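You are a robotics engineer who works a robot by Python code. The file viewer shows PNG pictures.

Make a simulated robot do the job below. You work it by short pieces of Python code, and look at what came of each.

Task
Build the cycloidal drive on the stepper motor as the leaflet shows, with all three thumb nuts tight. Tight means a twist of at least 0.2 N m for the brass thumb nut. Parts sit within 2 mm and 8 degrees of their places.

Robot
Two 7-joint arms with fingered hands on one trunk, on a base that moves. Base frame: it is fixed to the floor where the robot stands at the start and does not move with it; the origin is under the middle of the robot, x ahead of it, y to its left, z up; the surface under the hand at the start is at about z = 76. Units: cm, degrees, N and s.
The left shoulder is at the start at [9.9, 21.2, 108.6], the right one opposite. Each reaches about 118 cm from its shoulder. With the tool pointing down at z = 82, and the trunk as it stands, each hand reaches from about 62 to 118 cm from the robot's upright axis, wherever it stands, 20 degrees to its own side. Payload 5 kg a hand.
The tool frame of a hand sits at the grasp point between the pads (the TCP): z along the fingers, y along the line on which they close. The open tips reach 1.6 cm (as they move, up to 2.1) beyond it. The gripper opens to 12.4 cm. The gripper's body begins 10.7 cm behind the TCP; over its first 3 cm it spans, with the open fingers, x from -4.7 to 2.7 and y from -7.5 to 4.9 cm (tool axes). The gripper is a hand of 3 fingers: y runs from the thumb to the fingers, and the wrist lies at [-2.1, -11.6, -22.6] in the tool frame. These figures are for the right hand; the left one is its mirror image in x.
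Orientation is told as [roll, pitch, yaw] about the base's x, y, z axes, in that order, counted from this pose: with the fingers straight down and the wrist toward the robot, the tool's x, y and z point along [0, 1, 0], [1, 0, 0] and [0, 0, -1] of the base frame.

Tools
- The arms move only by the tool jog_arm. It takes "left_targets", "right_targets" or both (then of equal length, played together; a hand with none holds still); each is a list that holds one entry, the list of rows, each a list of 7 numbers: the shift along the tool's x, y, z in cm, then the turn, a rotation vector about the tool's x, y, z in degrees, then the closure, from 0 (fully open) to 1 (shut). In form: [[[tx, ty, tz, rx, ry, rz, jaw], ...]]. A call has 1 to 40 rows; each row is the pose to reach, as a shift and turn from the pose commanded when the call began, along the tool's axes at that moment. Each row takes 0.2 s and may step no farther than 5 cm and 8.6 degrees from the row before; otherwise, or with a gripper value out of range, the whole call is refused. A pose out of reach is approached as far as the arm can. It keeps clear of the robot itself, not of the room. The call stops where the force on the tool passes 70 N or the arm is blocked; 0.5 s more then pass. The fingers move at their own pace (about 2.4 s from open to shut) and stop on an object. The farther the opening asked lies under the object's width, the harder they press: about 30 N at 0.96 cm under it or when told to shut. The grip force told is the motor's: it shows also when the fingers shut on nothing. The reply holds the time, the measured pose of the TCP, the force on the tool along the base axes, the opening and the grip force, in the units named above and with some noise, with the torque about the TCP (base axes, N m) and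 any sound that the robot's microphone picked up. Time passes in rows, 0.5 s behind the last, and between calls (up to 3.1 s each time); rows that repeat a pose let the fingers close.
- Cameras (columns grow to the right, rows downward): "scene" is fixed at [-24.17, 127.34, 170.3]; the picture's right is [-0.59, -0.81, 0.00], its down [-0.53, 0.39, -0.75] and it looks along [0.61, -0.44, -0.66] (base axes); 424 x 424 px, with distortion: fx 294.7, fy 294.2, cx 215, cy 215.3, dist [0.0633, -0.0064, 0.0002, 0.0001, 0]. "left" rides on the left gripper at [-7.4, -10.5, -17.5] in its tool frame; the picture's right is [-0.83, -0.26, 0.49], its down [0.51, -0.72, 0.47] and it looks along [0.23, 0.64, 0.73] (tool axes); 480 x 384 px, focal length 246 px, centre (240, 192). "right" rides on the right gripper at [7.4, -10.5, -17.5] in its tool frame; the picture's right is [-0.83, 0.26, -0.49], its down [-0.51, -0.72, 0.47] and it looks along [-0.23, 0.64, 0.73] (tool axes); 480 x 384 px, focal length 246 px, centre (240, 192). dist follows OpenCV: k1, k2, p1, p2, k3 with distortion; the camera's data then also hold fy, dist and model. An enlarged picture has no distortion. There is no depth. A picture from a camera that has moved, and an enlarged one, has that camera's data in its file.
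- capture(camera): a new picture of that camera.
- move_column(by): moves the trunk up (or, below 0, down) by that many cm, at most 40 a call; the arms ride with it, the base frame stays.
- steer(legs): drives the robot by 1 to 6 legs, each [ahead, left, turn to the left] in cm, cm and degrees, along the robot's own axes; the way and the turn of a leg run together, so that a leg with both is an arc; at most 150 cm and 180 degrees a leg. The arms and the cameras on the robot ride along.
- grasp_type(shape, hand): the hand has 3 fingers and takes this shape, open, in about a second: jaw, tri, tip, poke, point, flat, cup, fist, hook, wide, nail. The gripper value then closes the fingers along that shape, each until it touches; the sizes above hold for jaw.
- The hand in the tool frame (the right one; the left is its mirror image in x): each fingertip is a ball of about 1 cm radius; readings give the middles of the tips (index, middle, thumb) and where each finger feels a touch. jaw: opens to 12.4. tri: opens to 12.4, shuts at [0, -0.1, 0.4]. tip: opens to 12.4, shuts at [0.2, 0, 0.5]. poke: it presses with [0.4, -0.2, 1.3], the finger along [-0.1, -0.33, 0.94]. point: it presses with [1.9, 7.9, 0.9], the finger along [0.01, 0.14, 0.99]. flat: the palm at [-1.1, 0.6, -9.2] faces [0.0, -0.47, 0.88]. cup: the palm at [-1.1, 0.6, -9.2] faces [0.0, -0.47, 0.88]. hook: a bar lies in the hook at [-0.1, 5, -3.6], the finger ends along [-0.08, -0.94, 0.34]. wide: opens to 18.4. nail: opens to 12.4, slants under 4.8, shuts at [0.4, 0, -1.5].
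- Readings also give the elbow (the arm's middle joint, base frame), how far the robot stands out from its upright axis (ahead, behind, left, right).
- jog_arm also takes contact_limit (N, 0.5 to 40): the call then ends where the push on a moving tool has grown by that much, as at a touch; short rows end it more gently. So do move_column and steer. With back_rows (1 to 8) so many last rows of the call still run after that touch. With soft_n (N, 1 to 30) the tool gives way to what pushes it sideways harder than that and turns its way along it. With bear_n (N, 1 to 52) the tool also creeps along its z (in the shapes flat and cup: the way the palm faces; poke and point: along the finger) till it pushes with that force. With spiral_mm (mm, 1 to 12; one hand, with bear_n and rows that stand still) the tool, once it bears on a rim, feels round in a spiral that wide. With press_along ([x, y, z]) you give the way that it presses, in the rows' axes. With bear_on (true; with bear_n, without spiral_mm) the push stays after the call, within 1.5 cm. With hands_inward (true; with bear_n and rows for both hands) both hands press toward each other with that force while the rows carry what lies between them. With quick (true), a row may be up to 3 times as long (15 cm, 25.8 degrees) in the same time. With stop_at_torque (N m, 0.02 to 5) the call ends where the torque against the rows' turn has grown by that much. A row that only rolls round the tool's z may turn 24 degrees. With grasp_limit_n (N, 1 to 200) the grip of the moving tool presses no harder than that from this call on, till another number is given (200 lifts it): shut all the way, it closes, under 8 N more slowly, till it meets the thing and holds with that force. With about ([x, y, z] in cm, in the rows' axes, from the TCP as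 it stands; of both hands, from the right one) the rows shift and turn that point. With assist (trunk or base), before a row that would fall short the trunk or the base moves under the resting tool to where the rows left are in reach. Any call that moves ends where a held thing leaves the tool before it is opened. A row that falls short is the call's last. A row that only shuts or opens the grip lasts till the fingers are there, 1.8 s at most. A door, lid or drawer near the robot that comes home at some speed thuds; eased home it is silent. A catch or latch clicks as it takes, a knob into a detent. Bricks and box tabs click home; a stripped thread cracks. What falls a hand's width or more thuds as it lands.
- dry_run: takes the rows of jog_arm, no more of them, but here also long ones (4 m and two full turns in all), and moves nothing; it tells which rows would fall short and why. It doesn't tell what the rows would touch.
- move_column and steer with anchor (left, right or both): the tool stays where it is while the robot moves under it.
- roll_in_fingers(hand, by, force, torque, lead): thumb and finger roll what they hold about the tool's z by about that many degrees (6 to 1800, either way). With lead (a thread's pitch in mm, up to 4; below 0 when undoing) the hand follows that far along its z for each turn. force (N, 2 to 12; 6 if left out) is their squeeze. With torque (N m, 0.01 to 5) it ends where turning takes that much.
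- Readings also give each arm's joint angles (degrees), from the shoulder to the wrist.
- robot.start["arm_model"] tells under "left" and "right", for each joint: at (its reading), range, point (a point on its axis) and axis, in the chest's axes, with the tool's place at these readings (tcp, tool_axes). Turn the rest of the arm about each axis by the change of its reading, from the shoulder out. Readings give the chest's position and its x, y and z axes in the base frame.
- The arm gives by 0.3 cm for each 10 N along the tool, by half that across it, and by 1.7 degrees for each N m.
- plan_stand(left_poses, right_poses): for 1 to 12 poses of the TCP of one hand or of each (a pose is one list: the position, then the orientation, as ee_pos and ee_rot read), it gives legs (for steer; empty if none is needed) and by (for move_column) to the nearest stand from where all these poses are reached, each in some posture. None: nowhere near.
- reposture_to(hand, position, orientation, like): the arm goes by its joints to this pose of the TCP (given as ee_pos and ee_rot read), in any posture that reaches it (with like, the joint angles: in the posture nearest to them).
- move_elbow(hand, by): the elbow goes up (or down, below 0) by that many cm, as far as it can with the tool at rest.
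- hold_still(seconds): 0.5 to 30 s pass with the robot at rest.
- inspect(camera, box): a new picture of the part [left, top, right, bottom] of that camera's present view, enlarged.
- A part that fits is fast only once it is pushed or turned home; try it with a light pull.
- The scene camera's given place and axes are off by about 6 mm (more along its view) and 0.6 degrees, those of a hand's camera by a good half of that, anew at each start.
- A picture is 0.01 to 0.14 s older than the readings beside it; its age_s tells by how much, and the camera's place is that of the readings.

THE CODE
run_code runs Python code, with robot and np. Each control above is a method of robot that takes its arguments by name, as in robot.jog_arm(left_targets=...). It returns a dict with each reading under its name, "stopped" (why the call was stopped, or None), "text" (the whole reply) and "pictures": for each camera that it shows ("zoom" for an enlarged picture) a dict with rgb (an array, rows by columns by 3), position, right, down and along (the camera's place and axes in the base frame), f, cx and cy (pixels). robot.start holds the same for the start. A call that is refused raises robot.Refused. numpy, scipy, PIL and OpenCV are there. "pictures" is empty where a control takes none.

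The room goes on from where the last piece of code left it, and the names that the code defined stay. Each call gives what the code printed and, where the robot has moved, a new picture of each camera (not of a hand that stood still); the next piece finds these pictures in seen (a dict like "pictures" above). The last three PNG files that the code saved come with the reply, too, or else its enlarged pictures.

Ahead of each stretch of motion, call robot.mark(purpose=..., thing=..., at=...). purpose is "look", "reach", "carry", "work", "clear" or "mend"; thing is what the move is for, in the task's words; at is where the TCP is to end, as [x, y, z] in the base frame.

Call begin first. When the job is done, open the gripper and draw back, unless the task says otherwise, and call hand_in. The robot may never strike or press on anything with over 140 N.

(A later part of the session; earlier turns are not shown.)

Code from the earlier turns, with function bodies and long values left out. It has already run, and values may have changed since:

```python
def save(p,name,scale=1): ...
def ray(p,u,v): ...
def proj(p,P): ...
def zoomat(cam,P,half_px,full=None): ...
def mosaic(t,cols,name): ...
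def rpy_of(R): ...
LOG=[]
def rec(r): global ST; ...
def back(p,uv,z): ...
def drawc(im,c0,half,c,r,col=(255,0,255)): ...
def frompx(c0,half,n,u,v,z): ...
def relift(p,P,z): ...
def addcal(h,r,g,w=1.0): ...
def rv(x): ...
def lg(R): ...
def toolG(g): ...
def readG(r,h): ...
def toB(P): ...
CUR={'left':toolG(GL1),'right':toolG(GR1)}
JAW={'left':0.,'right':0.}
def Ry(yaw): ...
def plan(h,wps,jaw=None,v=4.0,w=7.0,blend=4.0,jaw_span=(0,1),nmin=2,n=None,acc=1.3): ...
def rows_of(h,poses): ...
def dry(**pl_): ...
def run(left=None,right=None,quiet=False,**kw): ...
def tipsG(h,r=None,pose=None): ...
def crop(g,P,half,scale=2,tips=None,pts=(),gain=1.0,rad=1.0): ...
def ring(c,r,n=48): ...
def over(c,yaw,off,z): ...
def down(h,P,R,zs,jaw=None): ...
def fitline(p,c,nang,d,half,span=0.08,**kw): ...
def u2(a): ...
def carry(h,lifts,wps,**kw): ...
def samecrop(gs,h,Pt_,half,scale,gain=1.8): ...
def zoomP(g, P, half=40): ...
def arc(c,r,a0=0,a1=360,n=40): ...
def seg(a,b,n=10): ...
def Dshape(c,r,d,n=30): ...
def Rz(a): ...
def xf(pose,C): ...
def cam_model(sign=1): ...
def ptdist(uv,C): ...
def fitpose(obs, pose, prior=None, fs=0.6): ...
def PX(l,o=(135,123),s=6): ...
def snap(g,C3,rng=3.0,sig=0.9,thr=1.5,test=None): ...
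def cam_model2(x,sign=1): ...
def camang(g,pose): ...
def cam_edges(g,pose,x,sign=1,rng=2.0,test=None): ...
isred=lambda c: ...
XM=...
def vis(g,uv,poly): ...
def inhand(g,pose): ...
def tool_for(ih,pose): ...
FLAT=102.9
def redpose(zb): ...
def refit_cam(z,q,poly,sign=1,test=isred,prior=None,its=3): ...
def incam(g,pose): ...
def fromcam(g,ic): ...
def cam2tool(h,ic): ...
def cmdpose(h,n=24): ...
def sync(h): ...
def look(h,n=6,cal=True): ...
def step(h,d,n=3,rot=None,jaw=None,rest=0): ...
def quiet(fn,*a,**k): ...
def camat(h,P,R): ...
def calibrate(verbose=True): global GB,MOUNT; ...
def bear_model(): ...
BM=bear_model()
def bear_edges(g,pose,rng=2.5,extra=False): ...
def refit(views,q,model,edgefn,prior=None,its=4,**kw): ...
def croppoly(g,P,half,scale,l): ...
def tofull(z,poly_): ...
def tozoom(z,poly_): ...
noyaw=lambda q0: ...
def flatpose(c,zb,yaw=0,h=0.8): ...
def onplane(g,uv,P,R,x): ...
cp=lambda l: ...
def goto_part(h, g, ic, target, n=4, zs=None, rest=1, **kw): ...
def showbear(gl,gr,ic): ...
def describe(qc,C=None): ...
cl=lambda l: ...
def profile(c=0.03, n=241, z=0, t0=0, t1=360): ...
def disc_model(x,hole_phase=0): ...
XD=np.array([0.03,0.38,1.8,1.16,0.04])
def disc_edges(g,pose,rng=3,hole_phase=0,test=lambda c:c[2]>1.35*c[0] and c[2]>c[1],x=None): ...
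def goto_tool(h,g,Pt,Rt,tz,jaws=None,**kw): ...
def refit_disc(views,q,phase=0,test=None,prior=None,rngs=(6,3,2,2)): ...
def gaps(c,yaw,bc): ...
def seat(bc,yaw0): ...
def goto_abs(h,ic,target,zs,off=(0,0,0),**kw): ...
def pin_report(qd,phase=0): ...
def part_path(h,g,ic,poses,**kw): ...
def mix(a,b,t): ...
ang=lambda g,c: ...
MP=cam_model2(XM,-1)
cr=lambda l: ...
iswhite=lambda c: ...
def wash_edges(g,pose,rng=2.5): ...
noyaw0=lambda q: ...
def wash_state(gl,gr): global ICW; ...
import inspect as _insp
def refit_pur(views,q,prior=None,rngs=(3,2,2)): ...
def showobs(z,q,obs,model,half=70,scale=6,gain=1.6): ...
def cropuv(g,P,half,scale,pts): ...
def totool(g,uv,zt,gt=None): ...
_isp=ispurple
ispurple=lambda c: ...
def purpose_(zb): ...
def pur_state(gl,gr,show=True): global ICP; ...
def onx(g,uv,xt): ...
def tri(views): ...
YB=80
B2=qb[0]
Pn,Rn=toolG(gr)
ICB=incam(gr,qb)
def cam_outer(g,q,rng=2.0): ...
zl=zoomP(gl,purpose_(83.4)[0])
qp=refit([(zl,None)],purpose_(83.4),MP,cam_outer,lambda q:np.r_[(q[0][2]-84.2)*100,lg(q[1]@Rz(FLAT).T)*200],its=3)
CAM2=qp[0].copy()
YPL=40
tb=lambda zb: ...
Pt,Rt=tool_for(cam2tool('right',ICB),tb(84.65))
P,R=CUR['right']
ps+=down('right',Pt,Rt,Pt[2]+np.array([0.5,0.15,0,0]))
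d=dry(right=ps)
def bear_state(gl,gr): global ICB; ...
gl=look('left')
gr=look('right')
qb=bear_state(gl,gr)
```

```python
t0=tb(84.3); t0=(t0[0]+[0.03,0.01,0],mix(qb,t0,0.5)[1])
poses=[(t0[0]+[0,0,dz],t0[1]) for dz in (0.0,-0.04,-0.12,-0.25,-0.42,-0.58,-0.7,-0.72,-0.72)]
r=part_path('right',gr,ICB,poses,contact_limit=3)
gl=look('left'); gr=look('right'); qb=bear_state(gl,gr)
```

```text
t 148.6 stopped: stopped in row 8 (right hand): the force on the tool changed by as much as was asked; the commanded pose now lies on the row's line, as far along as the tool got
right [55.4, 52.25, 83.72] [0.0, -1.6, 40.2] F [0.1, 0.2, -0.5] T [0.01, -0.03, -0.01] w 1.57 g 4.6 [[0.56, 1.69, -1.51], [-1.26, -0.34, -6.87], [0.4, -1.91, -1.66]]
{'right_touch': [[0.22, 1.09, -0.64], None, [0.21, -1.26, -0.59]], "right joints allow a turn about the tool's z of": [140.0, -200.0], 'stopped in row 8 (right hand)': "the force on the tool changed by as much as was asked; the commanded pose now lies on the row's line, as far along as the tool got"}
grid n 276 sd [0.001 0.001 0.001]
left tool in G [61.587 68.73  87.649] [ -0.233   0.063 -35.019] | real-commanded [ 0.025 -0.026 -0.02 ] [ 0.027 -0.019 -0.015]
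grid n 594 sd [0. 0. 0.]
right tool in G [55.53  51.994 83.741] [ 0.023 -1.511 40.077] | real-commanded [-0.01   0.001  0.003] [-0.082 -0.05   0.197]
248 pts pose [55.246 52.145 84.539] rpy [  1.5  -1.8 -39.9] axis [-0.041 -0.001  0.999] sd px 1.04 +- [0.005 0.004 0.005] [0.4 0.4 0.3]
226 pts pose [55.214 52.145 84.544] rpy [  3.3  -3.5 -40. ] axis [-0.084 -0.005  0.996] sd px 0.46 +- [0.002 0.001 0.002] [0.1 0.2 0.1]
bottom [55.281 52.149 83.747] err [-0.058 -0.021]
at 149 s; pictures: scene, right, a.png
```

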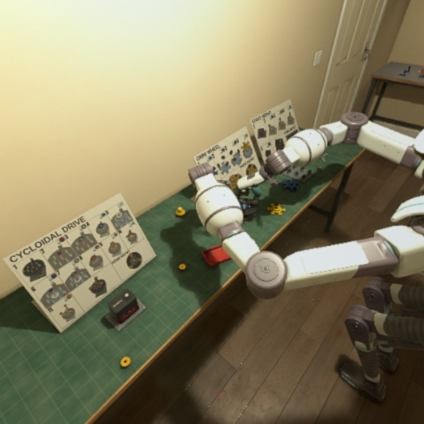

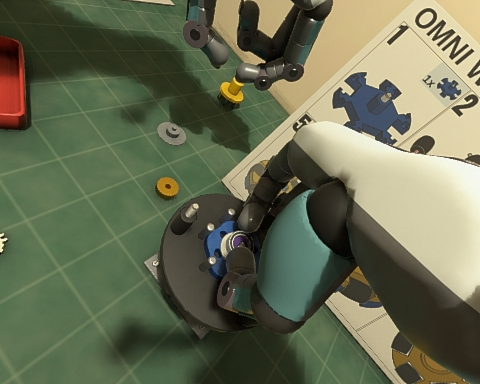

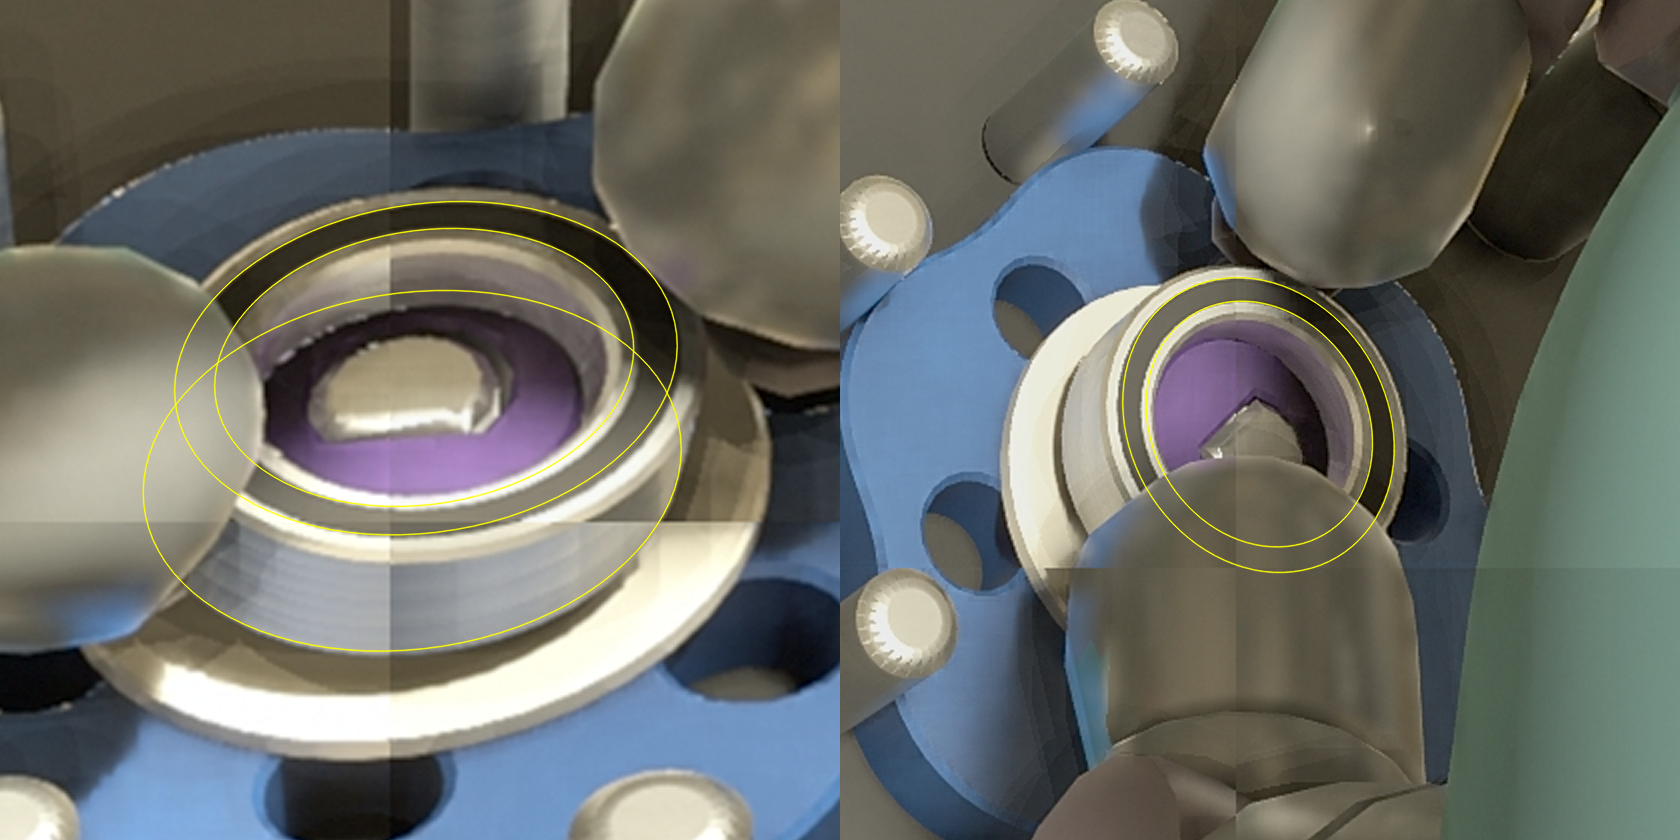

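```python
P,R=CUR['right']; P2=P+[0.05,0.01,0.0]
robot.mark(purpose='clear',thing='bearing',at=list(toB(P+[0,0,4])))
r=run(right=[(P2,R,0.93),(P2+[0,0,0.03],R,0.83),(P2+[0,0,0.06],R,0.83)]+down('right',P2,R,P[2]+np.array([0.3,0.9,2.0,3.3,4.0]),jaw=0.83))
gl=look('left'); gr=look('right'); GL41,GR40=gl,gr
qb=tb(83.4); q0=qb
for rng_ in (8,4,2): qb=refit([(gl,None)],qb,BM,bear_edges,lambda q:np.array([lg(q[1]@q0[1].T)[2]*200]),its=2,rng=rng_)
mosaic([crop(gl,qb[0]-[0,0,0.4],140,3,pts=[xf(qb,c) for c in BM[:2]+BM[4:5]],gain=1.0),crop(gr,qb[0],210,2,pts=[xf(qb,c) for c in BM[:2]],gain=1.2)],2,'a.png')
```

```text
t 151.2 stopped: None
right [55.52, 52.33, 87.61] [-0.1, -1.6, 40.2] F [-0.3, 0.6, 0.9] T [0.0, 0.04, 0.01] w 2.23 g 0.0 [[0.37, 2.07, -1.52], [-1.29, -0.4, -5.69], [0.3, -2.22, -1.71]]
{"right joints allow a turn about the tool's z of": [140.0, -190.0]}
grid n 303 sd [0.001 0.001 0.001]
left tool in G [61.57  68.732 87.659] [ -0.23    0.058 -35.019] | real-commanded [ 0.006 -0.025 -0.008] [ 0.02   0.017 -0.01 ]
grid n 610 sd [0.001 0.    0.001]
right tool in G [55.625 52.01  87.687] [-0.018 -1.531 40.08 ] | real-commanded [ 0.04  -0.04  -0.057] [-0.143 -0.072  0.192]
174 pts pose [55.305 52.147 84.211] rpy [  0.   0. -40.] axis [ 0. -0.  1.] sd px 0.09 +- [0.003 0.008 0.01 ] [0.1 0.1 0.1]
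180 pts pose [55.304 52.147 84.211] rpy [  0.   0. -40.] axis [ 0. -0.  1.] sd px 0.09 +- [0.003 0.008 0.01 ] [0.1 0.1 0.1]
180 pts pose [55.304 52.147 84.211] rpy [  0.   0. -40.] axis [ 0. -0.  1.] sd px 0.09 +- [0.003 0.008 0.01 ] [0.1 0.1 0.1]
at 151 s; pictures: scene, right, a.png
```

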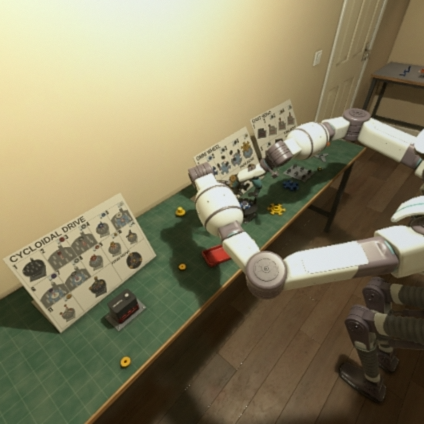

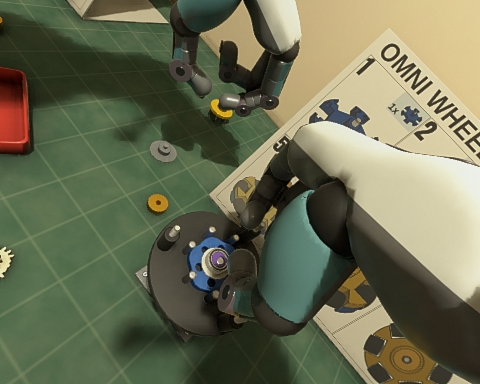

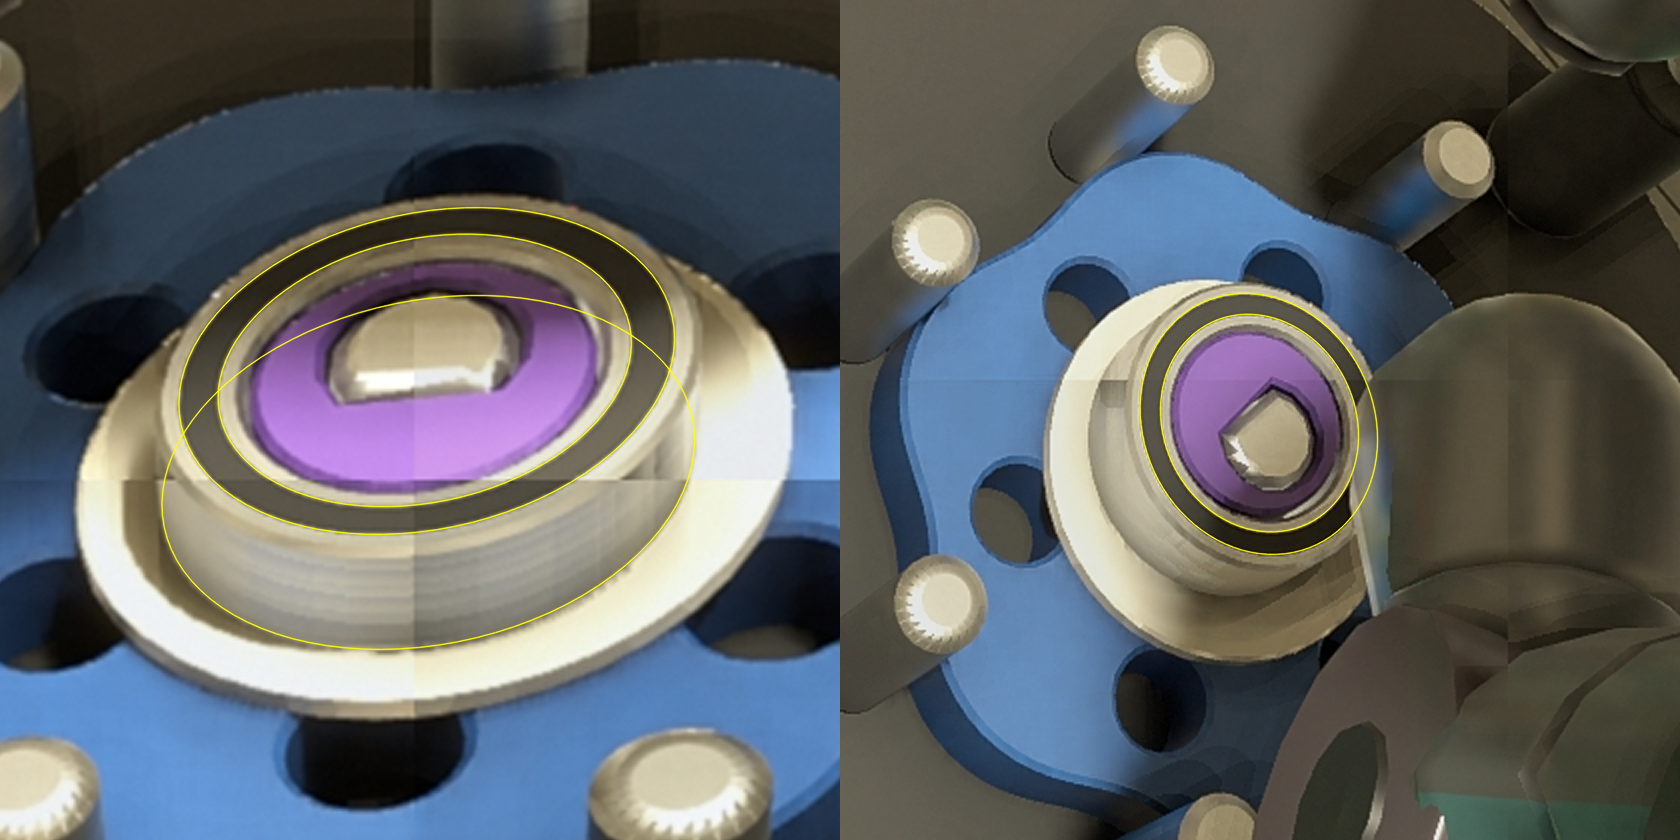

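```python
BEAR2=qb[0].copy()
seen_=set()
for r_ in LOG:
    for h in ('left','right'):
        if r_.get(h+'_shape')=='nail' and r_[h+'_width']>3.5:
            k=(h,tuple(r_[h+'_fingertips'][0]))
            if k not in seen_: seen_.add(k); print(h,r_['time'],r_[h+'_width'],r_[h+'_gripper_force'],r_[h+'_fingertips'][0],r_[h+'_fingertips'][2])
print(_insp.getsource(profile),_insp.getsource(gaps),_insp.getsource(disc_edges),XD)
C=profile(XD[0],n=721); rr=np.hypot(C[:,0],C[:,1]); print(rr.min(),rr.max(),np.degrees(np.arctan2(C[rr.argmax(),1],C[rr.argmax(),0])))
SO=seat(BEAR2,12.9)
OD=np.array([78.6,-37.9,76.8])
for nm in [k for k in globals() if k[:2] in ('GR','GL') and isinstance(globals()[k],dict)]:
    g=globals()[nm]; uv=proj(g,OD)[0]
    if (OD-g['position'])@g['along']>0 and 0<uv[0]<2880 and 0<uv[1]<2304: print(nm,uv.round(0),np.linalg.norm(OD-g['position']).round(0))
```

```text
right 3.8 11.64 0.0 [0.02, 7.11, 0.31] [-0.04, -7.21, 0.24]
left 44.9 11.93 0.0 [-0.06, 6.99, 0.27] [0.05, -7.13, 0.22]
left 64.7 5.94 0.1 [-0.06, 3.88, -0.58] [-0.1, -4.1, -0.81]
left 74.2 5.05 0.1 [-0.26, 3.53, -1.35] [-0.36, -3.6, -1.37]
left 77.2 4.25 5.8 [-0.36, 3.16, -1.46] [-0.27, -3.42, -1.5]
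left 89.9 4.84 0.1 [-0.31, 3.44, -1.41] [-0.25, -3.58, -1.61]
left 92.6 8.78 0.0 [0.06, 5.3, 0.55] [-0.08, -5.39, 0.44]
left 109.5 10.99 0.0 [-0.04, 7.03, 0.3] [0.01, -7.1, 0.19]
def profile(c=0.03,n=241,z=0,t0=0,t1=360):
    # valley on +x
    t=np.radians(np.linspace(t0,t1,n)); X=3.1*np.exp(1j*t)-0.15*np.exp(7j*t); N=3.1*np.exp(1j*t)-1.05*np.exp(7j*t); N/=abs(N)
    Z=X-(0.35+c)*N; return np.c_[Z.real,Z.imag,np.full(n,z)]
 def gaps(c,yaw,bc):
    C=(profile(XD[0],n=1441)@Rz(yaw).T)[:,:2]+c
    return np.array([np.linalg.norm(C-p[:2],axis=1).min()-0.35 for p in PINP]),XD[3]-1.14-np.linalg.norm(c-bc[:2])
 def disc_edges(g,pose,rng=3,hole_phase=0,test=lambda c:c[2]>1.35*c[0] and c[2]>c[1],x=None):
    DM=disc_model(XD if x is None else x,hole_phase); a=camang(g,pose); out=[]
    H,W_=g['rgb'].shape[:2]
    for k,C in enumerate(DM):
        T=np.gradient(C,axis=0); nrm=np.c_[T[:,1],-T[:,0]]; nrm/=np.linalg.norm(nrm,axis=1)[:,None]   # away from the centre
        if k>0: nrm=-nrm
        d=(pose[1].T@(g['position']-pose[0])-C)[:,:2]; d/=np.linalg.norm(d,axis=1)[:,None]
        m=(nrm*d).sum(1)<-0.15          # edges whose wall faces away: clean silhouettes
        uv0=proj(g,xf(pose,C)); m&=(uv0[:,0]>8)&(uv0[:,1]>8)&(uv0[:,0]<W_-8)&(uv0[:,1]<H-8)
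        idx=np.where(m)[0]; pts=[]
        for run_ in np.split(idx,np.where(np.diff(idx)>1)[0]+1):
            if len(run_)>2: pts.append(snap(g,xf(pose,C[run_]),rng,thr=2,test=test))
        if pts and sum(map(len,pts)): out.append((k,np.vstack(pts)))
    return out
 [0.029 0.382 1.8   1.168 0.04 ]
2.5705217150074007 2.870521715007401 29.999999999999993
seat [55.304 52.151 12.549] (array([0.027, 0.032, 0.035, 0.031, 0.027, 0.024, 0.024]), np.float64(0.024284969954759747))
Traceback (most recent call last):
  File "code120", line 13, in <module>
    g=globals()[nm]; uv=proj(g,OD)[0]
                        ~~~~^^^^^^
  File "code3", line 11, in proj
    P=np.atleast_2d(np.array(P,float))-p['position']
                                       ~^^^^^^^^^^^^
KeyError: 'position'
at 151 s; pictures: none, as the robot has not moved
```

```python
for nm in [k for k in list(globals()) if k[:2] in ('GR','GL') and isinstance(globals()[k],dict) and 'position' in globals()[k]]:
    g=globals()[nm]; uv=proj(g,OD)[0]
    if (OD-g['position'])@g['along']>0 and 0<uv[0]<2880 and 0<uv[1]<2304: print(nm,uv.round(0),np.linalg.norm(OD-g['position']).round(0))
for yw in (3,63):
    Pd=over(OD,yw,(0.15,-0.1),78.5)
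    ps=plan('right',[([60,30,89],None),(np.r_[Pd[:2]+[-2,5],85],yw),(Pd,yw),(Pd-[0,0,2.5],yw)],jaw=0.568,v=4.8,blend=[6,4,1]); print(yw); d=dry(right=ps); print(d['text'])
sc=zoomat('scene',OD,60); print(type(sc))
```

```text
GR0 [433. 387.] 64.0
GR2 [2450.  847.] 83.0
GR3 [2541.  784.] 83.0
GR4 [2541.  784.] 82.0
3
dry {'right': 24} ['every row is in reach', 'right fingertips at the last pose, as now bent (base frame): [[80.9, -37.1, 77.5], [78.5, -39.1, 81.7], [76.7, -37.6, 77.7]]']
every row is in reach
right fingertips at the last pose, as now bent (base frame): [[80.9, -37.1, 77.5], [78.5, -39.1, 81.7], [76.7, -37.6, 77.7]]
63
dry {'right': 24} ['right hand would fall short: row 22, 23, 24 (row 22: the arm is stretched; short by 0.6 cm and 0.0 degrees; the last pose is in reach with the trunk moved by -5.0 cm; with assist the robot looks for a place from which the rows are in reach)', 'right fingertips at the last pose, as now bent (base frame): [[79.4, -35.5, 77.5], [79.9, -38.5, 81.7], [77.7, -39.4, 77.7]]']
right hand would fall short: row 22, 23, 24 (row 22: the arm is stretched; short by 0.6 cm and 0.0 degrees; the last pose is in reach with the trunk moved by -5.0 cm; with assist the robot looks for a place from which the rows are in reach)
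right fingertips at the last pose, as now bent (base frame): [[79.4, -35.5, 77.5], [79.9, -38.5, 81.7], [77.7, -39.4, 77.7]]
<class 'dict'>
at 151 s; pictures: scene, 6070_zoom.png
```

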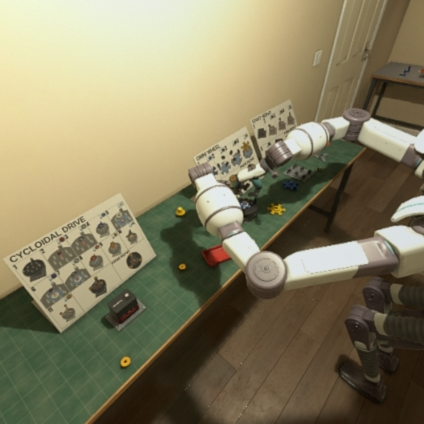

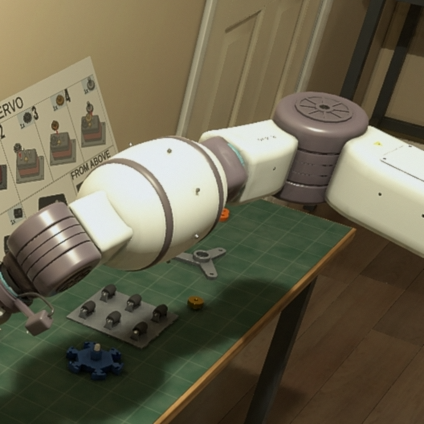

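```python
YD=3; Pd=over(OD,YD,(0.15,-0.1),79.2)
robot.mark(purpose='reach',thing='orange disc',at=list(toB(Pd-[0,0,3.1])))
ps=plan('right',[([58,40,88.8],36),(np.r_[Pd[:2]+[-2,6],85],YD),(Pd+[0,0,1.5],YD),(Pd,YD)],jaw=0.565,v=4.8,blend=[6,4,1],jaw_span=(0.15,0.8))
r=run(right=ps)
gr=look('right'); GR41=gr
isorange=lambda c:c[0]>1.4*c[1] and c[0]>2*c[2]
q0=(OD,Rz(YD+30)); DMo=disc_model(XD,30)
save(crop(gr,OD,300,1.5,pts=[xf(q0,c) for c in DMo],gain=1.3),'a.png')
```

```text
t 156.5 stopped: None
right [78.92, -37.75, 79.27] [0.1, -0.2, 3.4] F [-0.1, -0.6, -0.5] T [0.0, 0.04, -0.01] w 5.31 g 0.1 [[0.11, 3.65, -0.99], [-1.29, -0.4, -5.69], [0.26, -3.67, -1.2]]
{"right joints allow a turn about the tool's z of": [130.0, -50.0]}
grid n 323 sd [0.    0.001 0.001]
right tool in G [ 78.806 -38.073  79.278] [ 0.169 -0.189  3.182] | real-commanded [0.119 0.011 0.025] [ 0.185 -0.214  0.136]
at 156 s; pictures: scene, right, a.png
```

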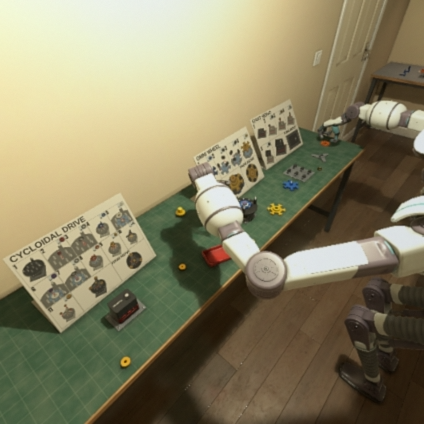

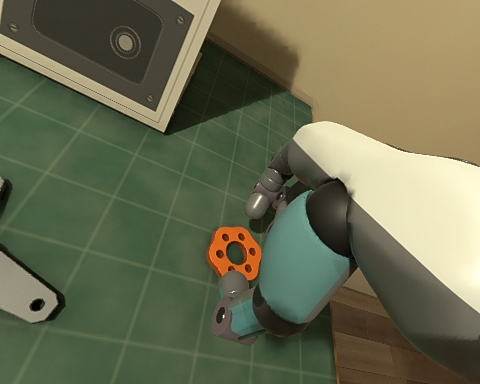

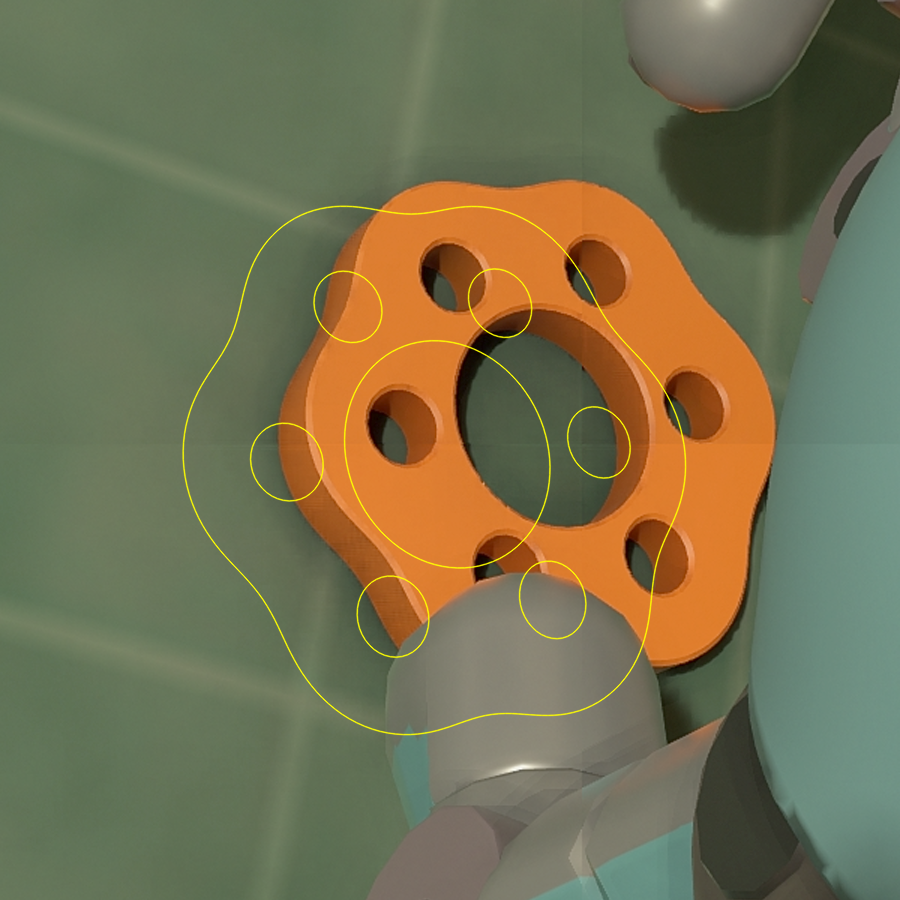

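```python
def onz(g,uv,z): 
    o,d=ray(g,*uv); return o+d*(z-o[2])/d[2]
H_=np.array([onz(gr,uv,76.78) for uv in cropuv(gr,OD,300,1.5,[(453,275),(598,270),(698,403),(660,555),(404,425)])]); 
c0=onz(gr,cropuv(gr,OD,300,1.5,[(555,413)])[0],76.78); print(c0,np.degrees(np.arctan2(*(H_-c0)[:,1::-1].T)).round(1),np.linalg.norm(H_-c0,axis=1).round(2))
an=np.degrees(np.arctan2(*(H_-c0)[:,1::-1].T)); y0=np.mean((an+30)%60-30)
qo=refit_disc([gr],(np.r_[c0[:2],76.79],Rz(y0+30)),30,isorange,lambda q:np.r_[(q[0][2]-76.79)*100,q[1][:2,2]*300],rngs=(8,5,3,2,2))
save(crop(gr,qo[0],220,2,pts=[xf(qo,c) for c in DMo],gain=1.3),'a.png')
```

```text
[ 79.594 -38.82   76.78 ] [  64.4    3.5  -56.2 -115.6  124.3] [1.81 1.81 1.84 1.83 1.79]
256 pose [ 79.575 -38.832  76.785] rpy [ 0.1 -0.1 34. ] axis [ 0.    -0.003  1.   ] sd px 0.21 +- [0.002 0.001 0.003] [0. 0. 0.]
at 156 s; pictures: a.png
```

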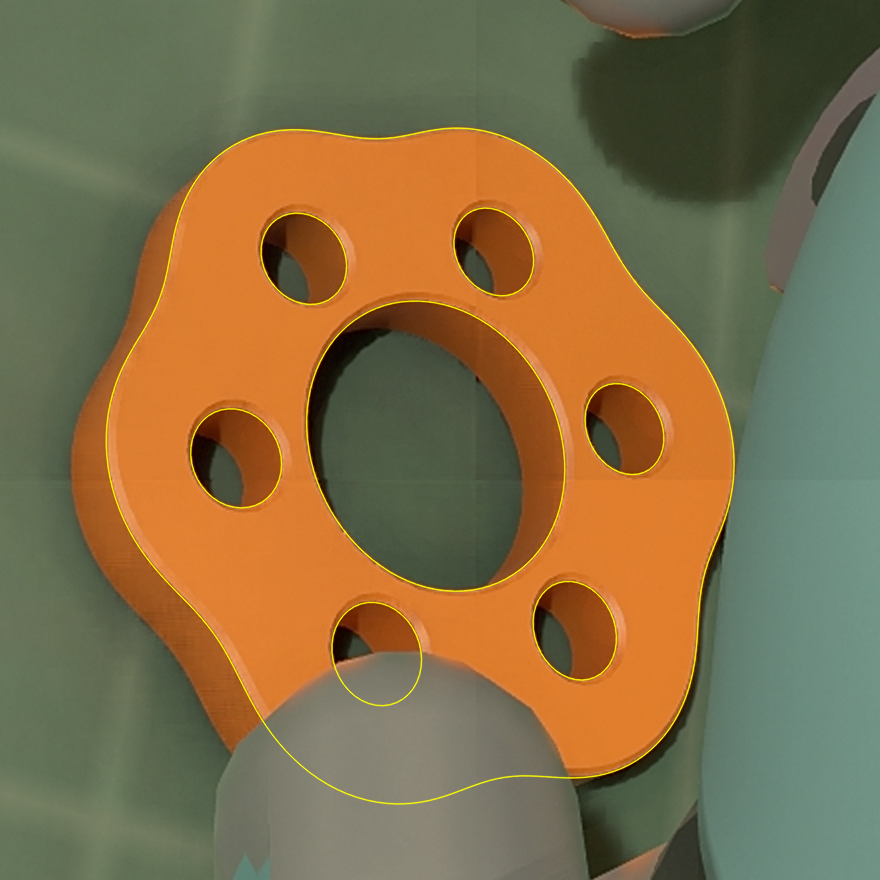

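```python
YD=4; OD=qo[0].copy()
Pt=over(OD,YD,(0.17,-0.03),76.45)
robot.mark(purpose='reach',thing='orange disc',at=list(toB(Pt-[0,0,0.4])))
Pn,Rn=toolG(gr); P,R=CUR['right']; d=Pt-Pn; w=lg(Ry(YD)@Rn.T)
ps=[(P+d*[a,a,b],rv(w*a)@R,JAW['right']) for a,b in ((0.35,0.12),(0.8,0.35),(1,0.6),(1,0.82),(1,0.95),(1,1),(1,1))]
d_=dry(right=ps)
r=run(right=ps,contact_limit=2)
gr=look('right'); GR42=gr
qo=refit_disc([gr],qo,30,isorange,lambda q:np.r_[(q[0][2]-76.79)*100,q[1][:2,2]*300],rngs=(3,2,2))
Pn,Rn=toolG(gr); print('disc in tool',Rn.T@(qo[0]-Pn))
save(crop(gr,qo[0],300,1.5,pts=[xf(qo,c) for c in DMo],gain=1.3),'a.png')
```

```text
dry {'right': 7} ['every row is in reach', 'right fingertips at the last pose, as now bent (base frame): [[83.3, -38.2, 77.4], [79.4, -40.0, 82.1], [76.0, -38.7, 77.6]]']
t 158.3 stopped: None
right [79.62, -38.73, 76.52] [-0.4, 0.1, 3.9] F [-0.2, -0.5, 0.0] T [-0.01, -0.02, 0.01] w 5.31 g 0.1 [[0.11, 3.65, -0.99], [-1.29, -0.4, -5.69], [0.26, -3.67, -1.2]]
{"right joints allow a turn about the tool's z of": [120.0, -40.0]}
grid n 305 sd [0.    0.001 0.001]
right tool in G [ 79.479 -38.993  76.446] [-0.237  0.132  3.756] | real-commanded [-0.036  0.025  0.031] [-0.078 -0.094 -0.094]
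212 pose [ 79.576 -38.833  76.786] rpy [ 0.   0.  33.9] axis [0. 0. 1.] sd px 0.23 +- [0.002 0.001 0.003] [0. 0. 0.]
disc in tool [ 0.152  0.107 -0.34 ]
at 158 s; pictures: scene, right, a.png
```

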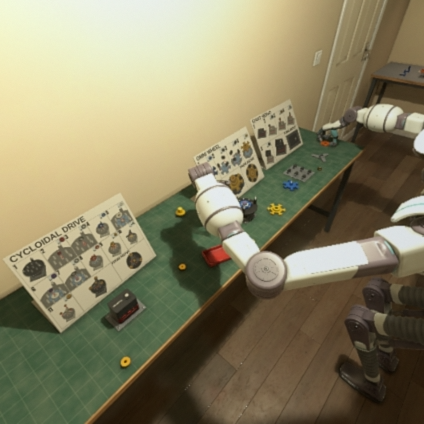

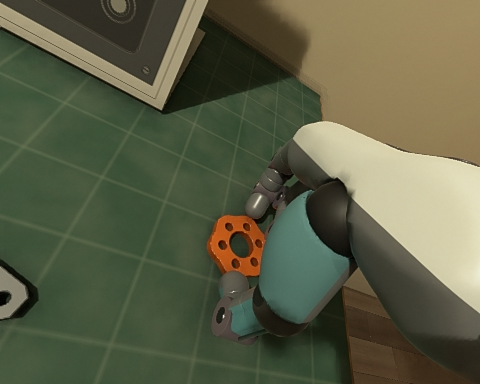

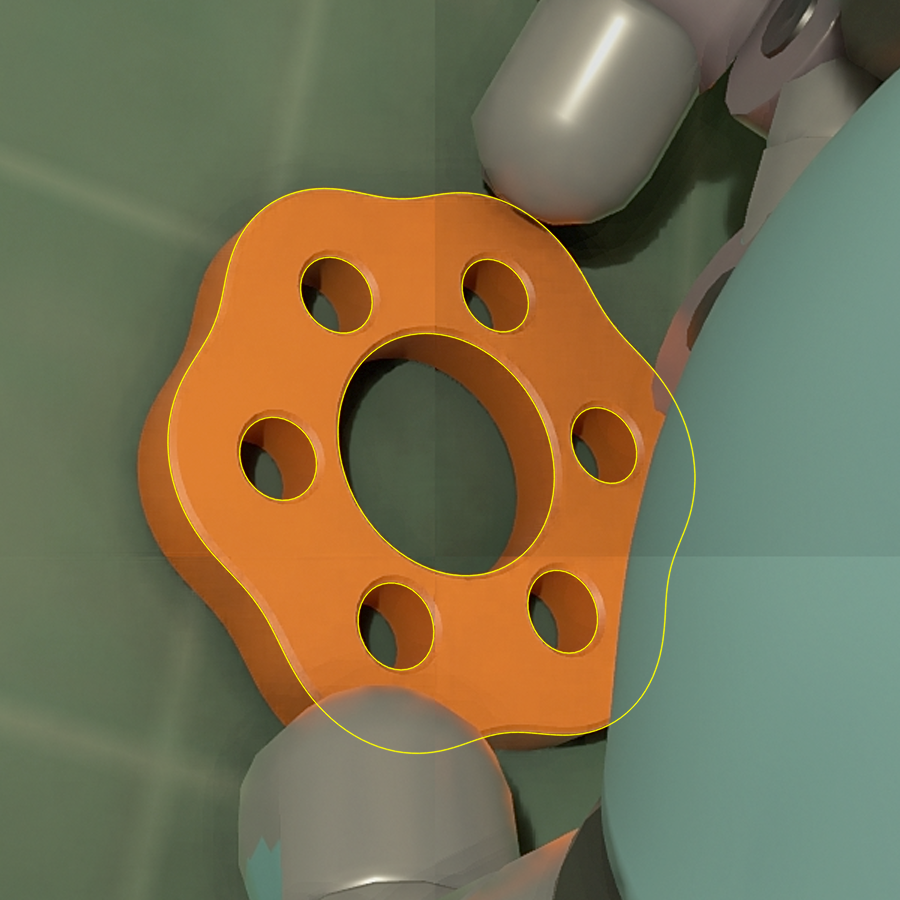

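```python
P,R=CUR['right']; dy=R[:,1]*0.09
ps=[(P+dy+[0,0,dz],R,c) for dz,c in ((-0.15,0.565),(-0.3,0.58),(-0.39,0.60),(-0.40,0.625),(-0.40,0.655),(-0.40,0.655))]
r=run(right=ps,grasp_limit_n=6)
gr=look('right'); GR43=gr
qo=refit_disc([gr],qo,30,isorange,lambda q:np.r_[(q[0][2]-76.79)*10,q[1][:2,2]*10],rngs=(10,6,3,2,2))
Pn,Rn=toolG(gr); print('disc in tool',Rn.T@(qo[0]-Pn)); ICO=incam(gr,qo)
save(crop(gr,qo[0],300,1.5,pts=[xf(qo,c) for c in DMo],gain=1.3),'a.png')
```

```text
t 159.9 stopped: None
right [79.84, -38.52, 76.32] [-0.3, 0.1, 3.8] F [-0.4, 1.0, 2.2] T [0.04, -0.03, -0.04] w 5.09 g 5.1 [[0.28, 3.41, -1.25], [-1.31, -0.37, -6.58], [0.16, -3.53, -1.33]]
{'left_mean force': [0.04, 0.42, 0.4], 'right_mean force': [-0.68, 0.64, 2.57], 'right_touch': [[0.29, 2.81, -0.58], None, [0.06, -2.95, -0.41]], "right joints allow a turn about the tool's z of": [120.0, -40.0]}
grid n 302 sd [0.    0.001 0.001]
right tool in G [ 79.646 -38.911  76.145] [-0.25   0.074  3.711] | real-commanded [0.036 0.085 0.135] [-0.112 -0.17  -0.124]
199 pose [ 79.642 -38.834  76.776] rpy [-0.1 -0.  33.8] axis [-0.001  0.001  1.   ] sd px 0.25 +- [0.004 0.002 0.006] [0. 0. 0.]
disc in tool [ 0.074  0.    -0.631]
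at 160 s; pictures: scene, right, a.png
```

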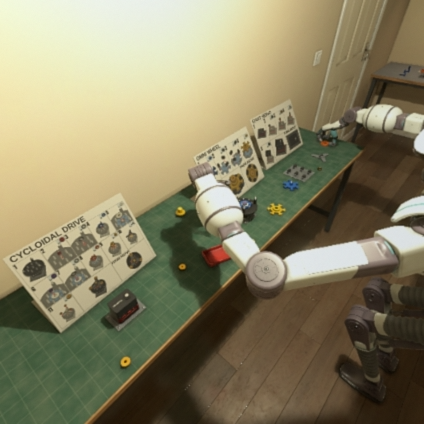

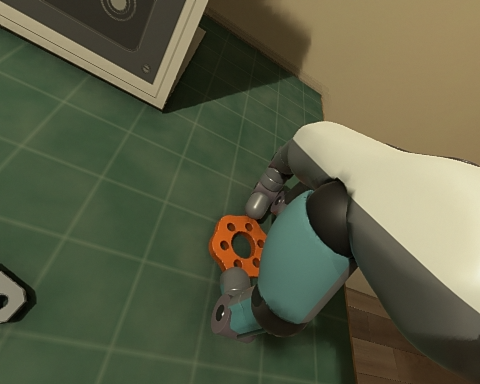

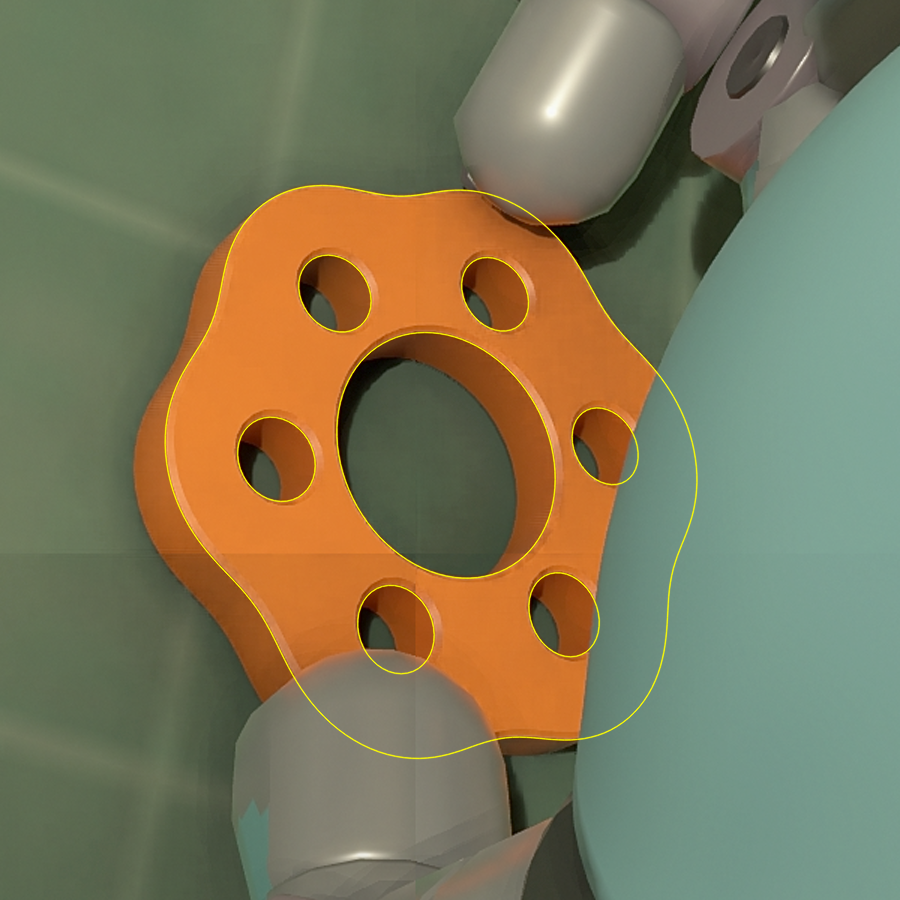

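```python
robot.mark(purpose='carry',thing='orange disc',at=list(toB(np.r_[SO[:2],83.9])))
P,R=CUR['right']
r=run(right=down('right',P,R,P[2]+np.array([0.12,0.25,0.45,0.75,1.1])))
gr=look('right'); GR44=gr
qo=refit_disc([gr],fromcam(gr,ICO),30,isorange,None,rngs=(12,8,5,3,2,2))
Pn,Rn=toolG(gr); print('disc in tool',Rn.T@(qo[0]-Pn)); ICO=incam(gr,qo)
save(crop(gr,qo[0],300,1.5,pts=[xf(qo,c) for c in DMo],gain=1.3),'a.png')
```

```text
t 161.4 stopped: None
right [79.79, -38.63, 77.14] [-0.3, 0.1, 3.9] F [-0.4, -0.7, 0.0] T [0.03, 0.0, -0.06] w 5.04 g 6.0 [[0.31, 3.43, -1.29], [-1.3, -0.23, -6.97], [0.27, -3.46, -1.44]]
{'right_touch': [[0.16, 2.89, -0.27], None, [0.28, -2.81, -0.4]], "right joints allow a turn about the tool's z of": [120.0, -50.0]}
grid n 302 sd [0.    0.001 0.001]
right tool in G [ 79.611 -38.978  77.13 ] [-0.246  0.119  3.729] | real-commanded [0.04  0.044 0.009] [-0.004 -0.015 -0.077]
206 pose [ 79.684 -38.798  77.664] rpy [ 1.6  1.  34.1] axis [ 0.029 -0.013  0.999] sd px 0.24 +- [0.004 0.002 0.006] [0. 0. 0.]
disc in tool [ 0.173  0.083 -0.535]
at 161 s; pictures: scene, right, a.png
```

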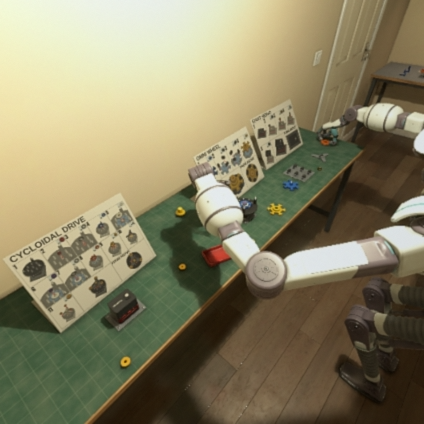

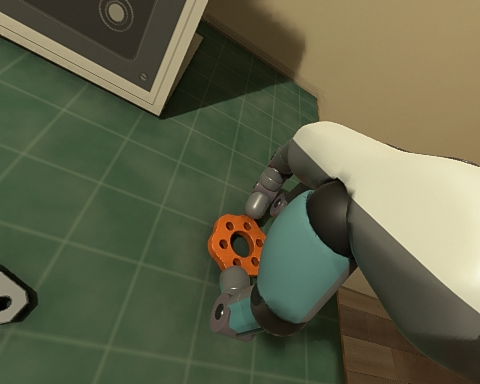

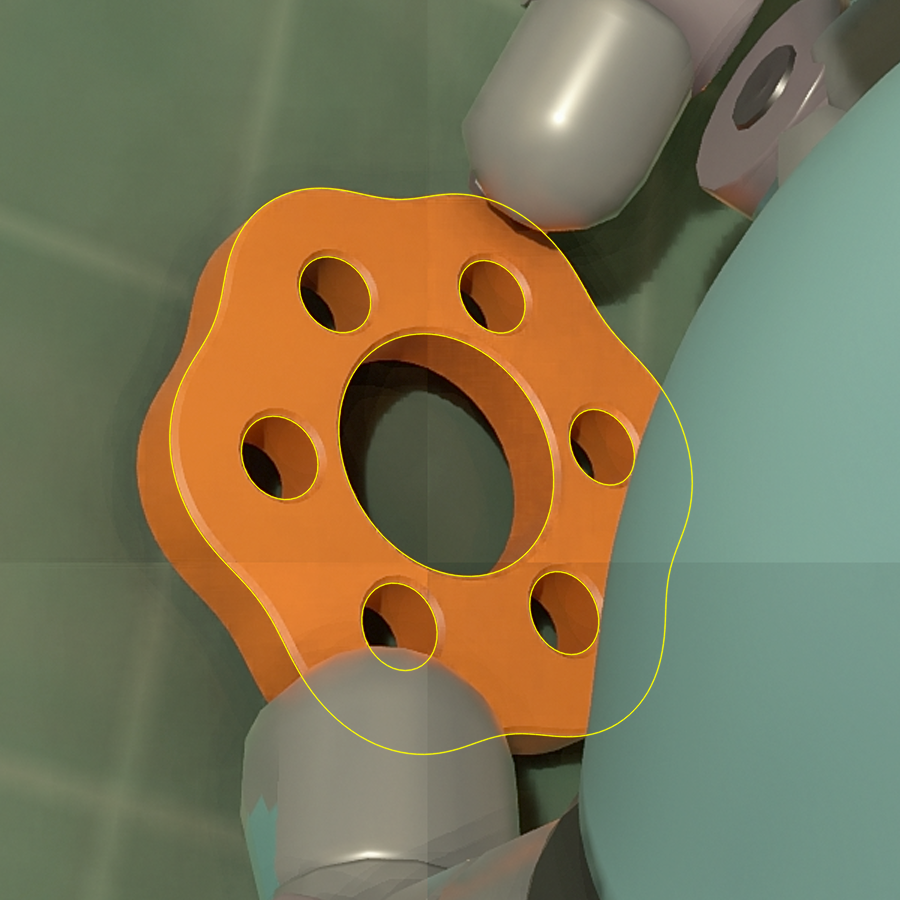

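```python
r=rec(robot.hold_still(seconds=1.5)); print(r['right_touch'],r['right_width'],r['right_gripper_force'])
gr=look('right')
qo=refit_disc([gr],fromcam(gr,ICO),30,isorange,None,rngs=(5,3,2,2))
Pn,Rn=toolG(gr); print('disc in tool',Rn.T@(qo[0]-Pn),Rn.T@qo[1][:,2]); print(cam2tool('right',ICO)[0],cam2tool('right',ICO)[1][:,2]); ICO=incam(gr,qo)
to=lambda zb:(np.r_[SO[:2],zb+0.79],Rz(SO[2]+60))
Pt,Rt=tool_for(cam2tool('right',ICO),to(85.0)); print(Pt,rpy_of(Rt))
save(crop(gr,qo[0],300,1.5,pts=[xf(qo,c) for c in DMo],gain=1.3),'a.png')
```

```text
[[0.2, 2.9, -0.26], None, [0.22, -2.84, -0.4]] 5.04 6.0
grid n 301 sd [0.    0.001 0.001]
right tool in G [ 79.614 -38.977  77.126] [-0.245  0.133  3.739] | real-commanded [0.021 0.037 0.044] [-0.039 -0.021 -0.075]
205 pose [ 79.686 -38.799  77.666] rpy [ 1.6  1.1 34.2] axis [ 0.032 -0.013  0.999] sd px 0.21 +- [0.004 0.002 0.006] [0. 0. 0.]
disc in tool [ 0.17   0.082 -0.541] [-0.019  0.028 -0.999]
[ 0.173  0.082 -0.534] [-0.02   0.026 -0.999]
[55.375 51.973 85.25 ] [-1.083 -1.621 42.121]
at 163 s; pictures: scene, a.png
```

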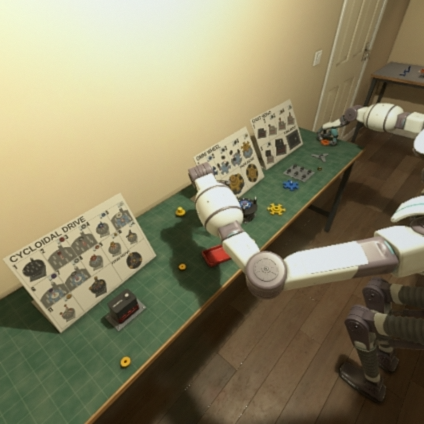

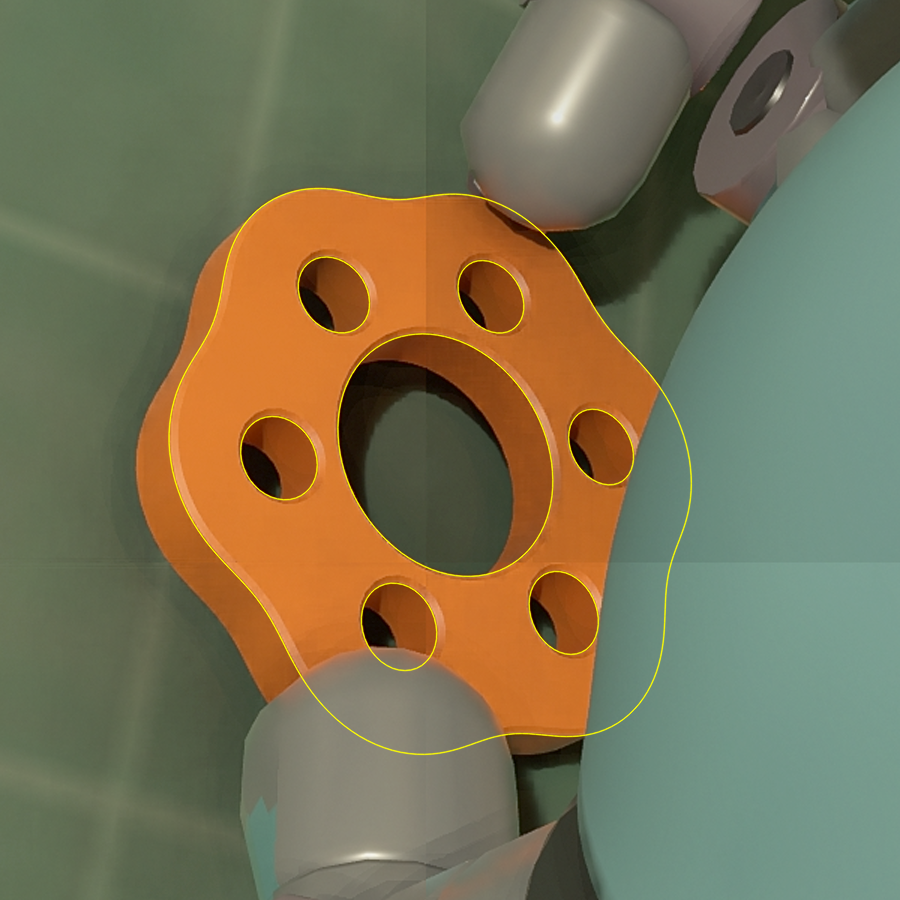

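```python
P,R=CUR['right']
ps=plan('right',[(np.r_[P[:2]+[-1,3],83.0],5),([60.5,32,88.9],34),(np.r_[Pt[:2],88.9],Rt),(Pt+[0,0,1.0],Rt)],v=4.0,blend=[4,6,2.0],acc=0.9)
ps+=down('right',Pt,Rt,Pt[2]+np.array([0.55,0.2,0,0]))
for p in ps: print(p[0].round(1),end=' ')
d=dry(right=ps)
assert 'every row' in d['text']
r=run(right=ps)
gl=look('left'); gr=look('right'); GL42,GR45=gl,gr
def od_state(gl,gr,rngs=(6,3,2,2)):
    global ICO
    q=refit_disc([gl,gr],fromcam(gr,ICO),30,isorange,None,rngs=rngs); ICO=incam(gr,q)
    b=xf(q,np.array([0,0,-0.79])); print('bottom',b,'err',b[:2]-SO[:2],'in tool',cam2tool('right',ICO)[0])
    mosaic([crop(gl,q[0]-[0,0,0.4],280,1.5,pts=[xf(q,c) for c in DMo],gain=1.2),crop(gr,q[0],335,1.254,pts=[xf(q,c) for c in DMo],gain=1.3)[:840,:840]],2,'a.png'); return q
qo=od_state(gl,gr)
```

```text
[ 79.5 -38.7  77.6] [ 79.3 -38.1  78.9] [ 78.9 -37.   80.9] [ 78.2 -34.5  82.8] [ 77.2 -30.8  83.4] [ 76.2 -27.1  83.8] [ 75.2 -23.4  84.1] [ 74.3 -19.7  84.4] [ 73.3 -16.   84.7] [ 72.3 -12.3  85.1] [71.3 -8.6 85.4] [70.3 -4.9 85.7] [69.3 -1.1 86. ] [68.3  2.6 86.3] [67.3  6.3 86.7] [66.4 10.  87. ] [65.4 13.7 87.3] [64.4 17.4 87.6] [63.4 21.1 88. ] [62.4 24.9 88.3] [61.4 28.6 88.6] [60.4 32.3 88.8] [59.5 36.  88.9] [58.5 39.8 88.9] [57.5 43.5 88.9] [56.6 47.2 88.9] [55.8 50.2 88.9] [55.4 51.9 88. ] [55.4 52.  86.7] [55.4 52.  86.3] [55.4 52.  85.8] [55.4 52.  85.5] [55.4 52.  85.3] [55.4 52.  85.3] dry {'right': 34} ['every row is in reach', 'right fingertips at the last pose, as now bent (base frame): [[57.6, 54.8, 86.7], [55.7, 51.1, 92.4], [52.5, 50.1, 86.6]]']
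t 169.7 stopped: None
right [55.43, 52.33, 85.33] [-0.9, -1.7, 42.3] F [0.0, -0.7, 0.3] T [0.02, 0.0, 0.0] w 5.0 g 6.6 [[0.33, 3.26, -1.28], [-1.2, -0.31, -7.17], [0.27, -3.46, -1.44]]
{'right_touch': [[0.23, 2.88, -0.41], None, [0.27, -2.86, -0.44]], "right joints allow a turn about the tool's z of": [140.0, -190.0]}
grid n 291 sd [0.001 0.001 0.001]
left tool in G [61.578 68.72  87.655] [ -0.225   0.064 -35.02 ] | real-commanded [ 0.01  -0.035 -0.033] [ 0.034  0.085 -0.025]
grid n 600 sd [0. 0. 0.]
right tool in G [55.455 52.009 85.315] [-0.918 -1.681 42.034] | real-commanded [0.055 0.041 0.031] [ 0.158  0.037 -0.075]
448 pose [55.352 52.139 85.915] rpy [ 0.1 -1.3 72.4] axis [-0.005 -0.022  1.   ] sd px 0.44 +- [0.001 0.001 0.001] [0. 0. 0.]
bottom [55.356 52.156 85.125] err [0.052 0.005] in tool [ 0.155  0.028 -0.601]
at 170 s; pictures: scene, right, a.png
```

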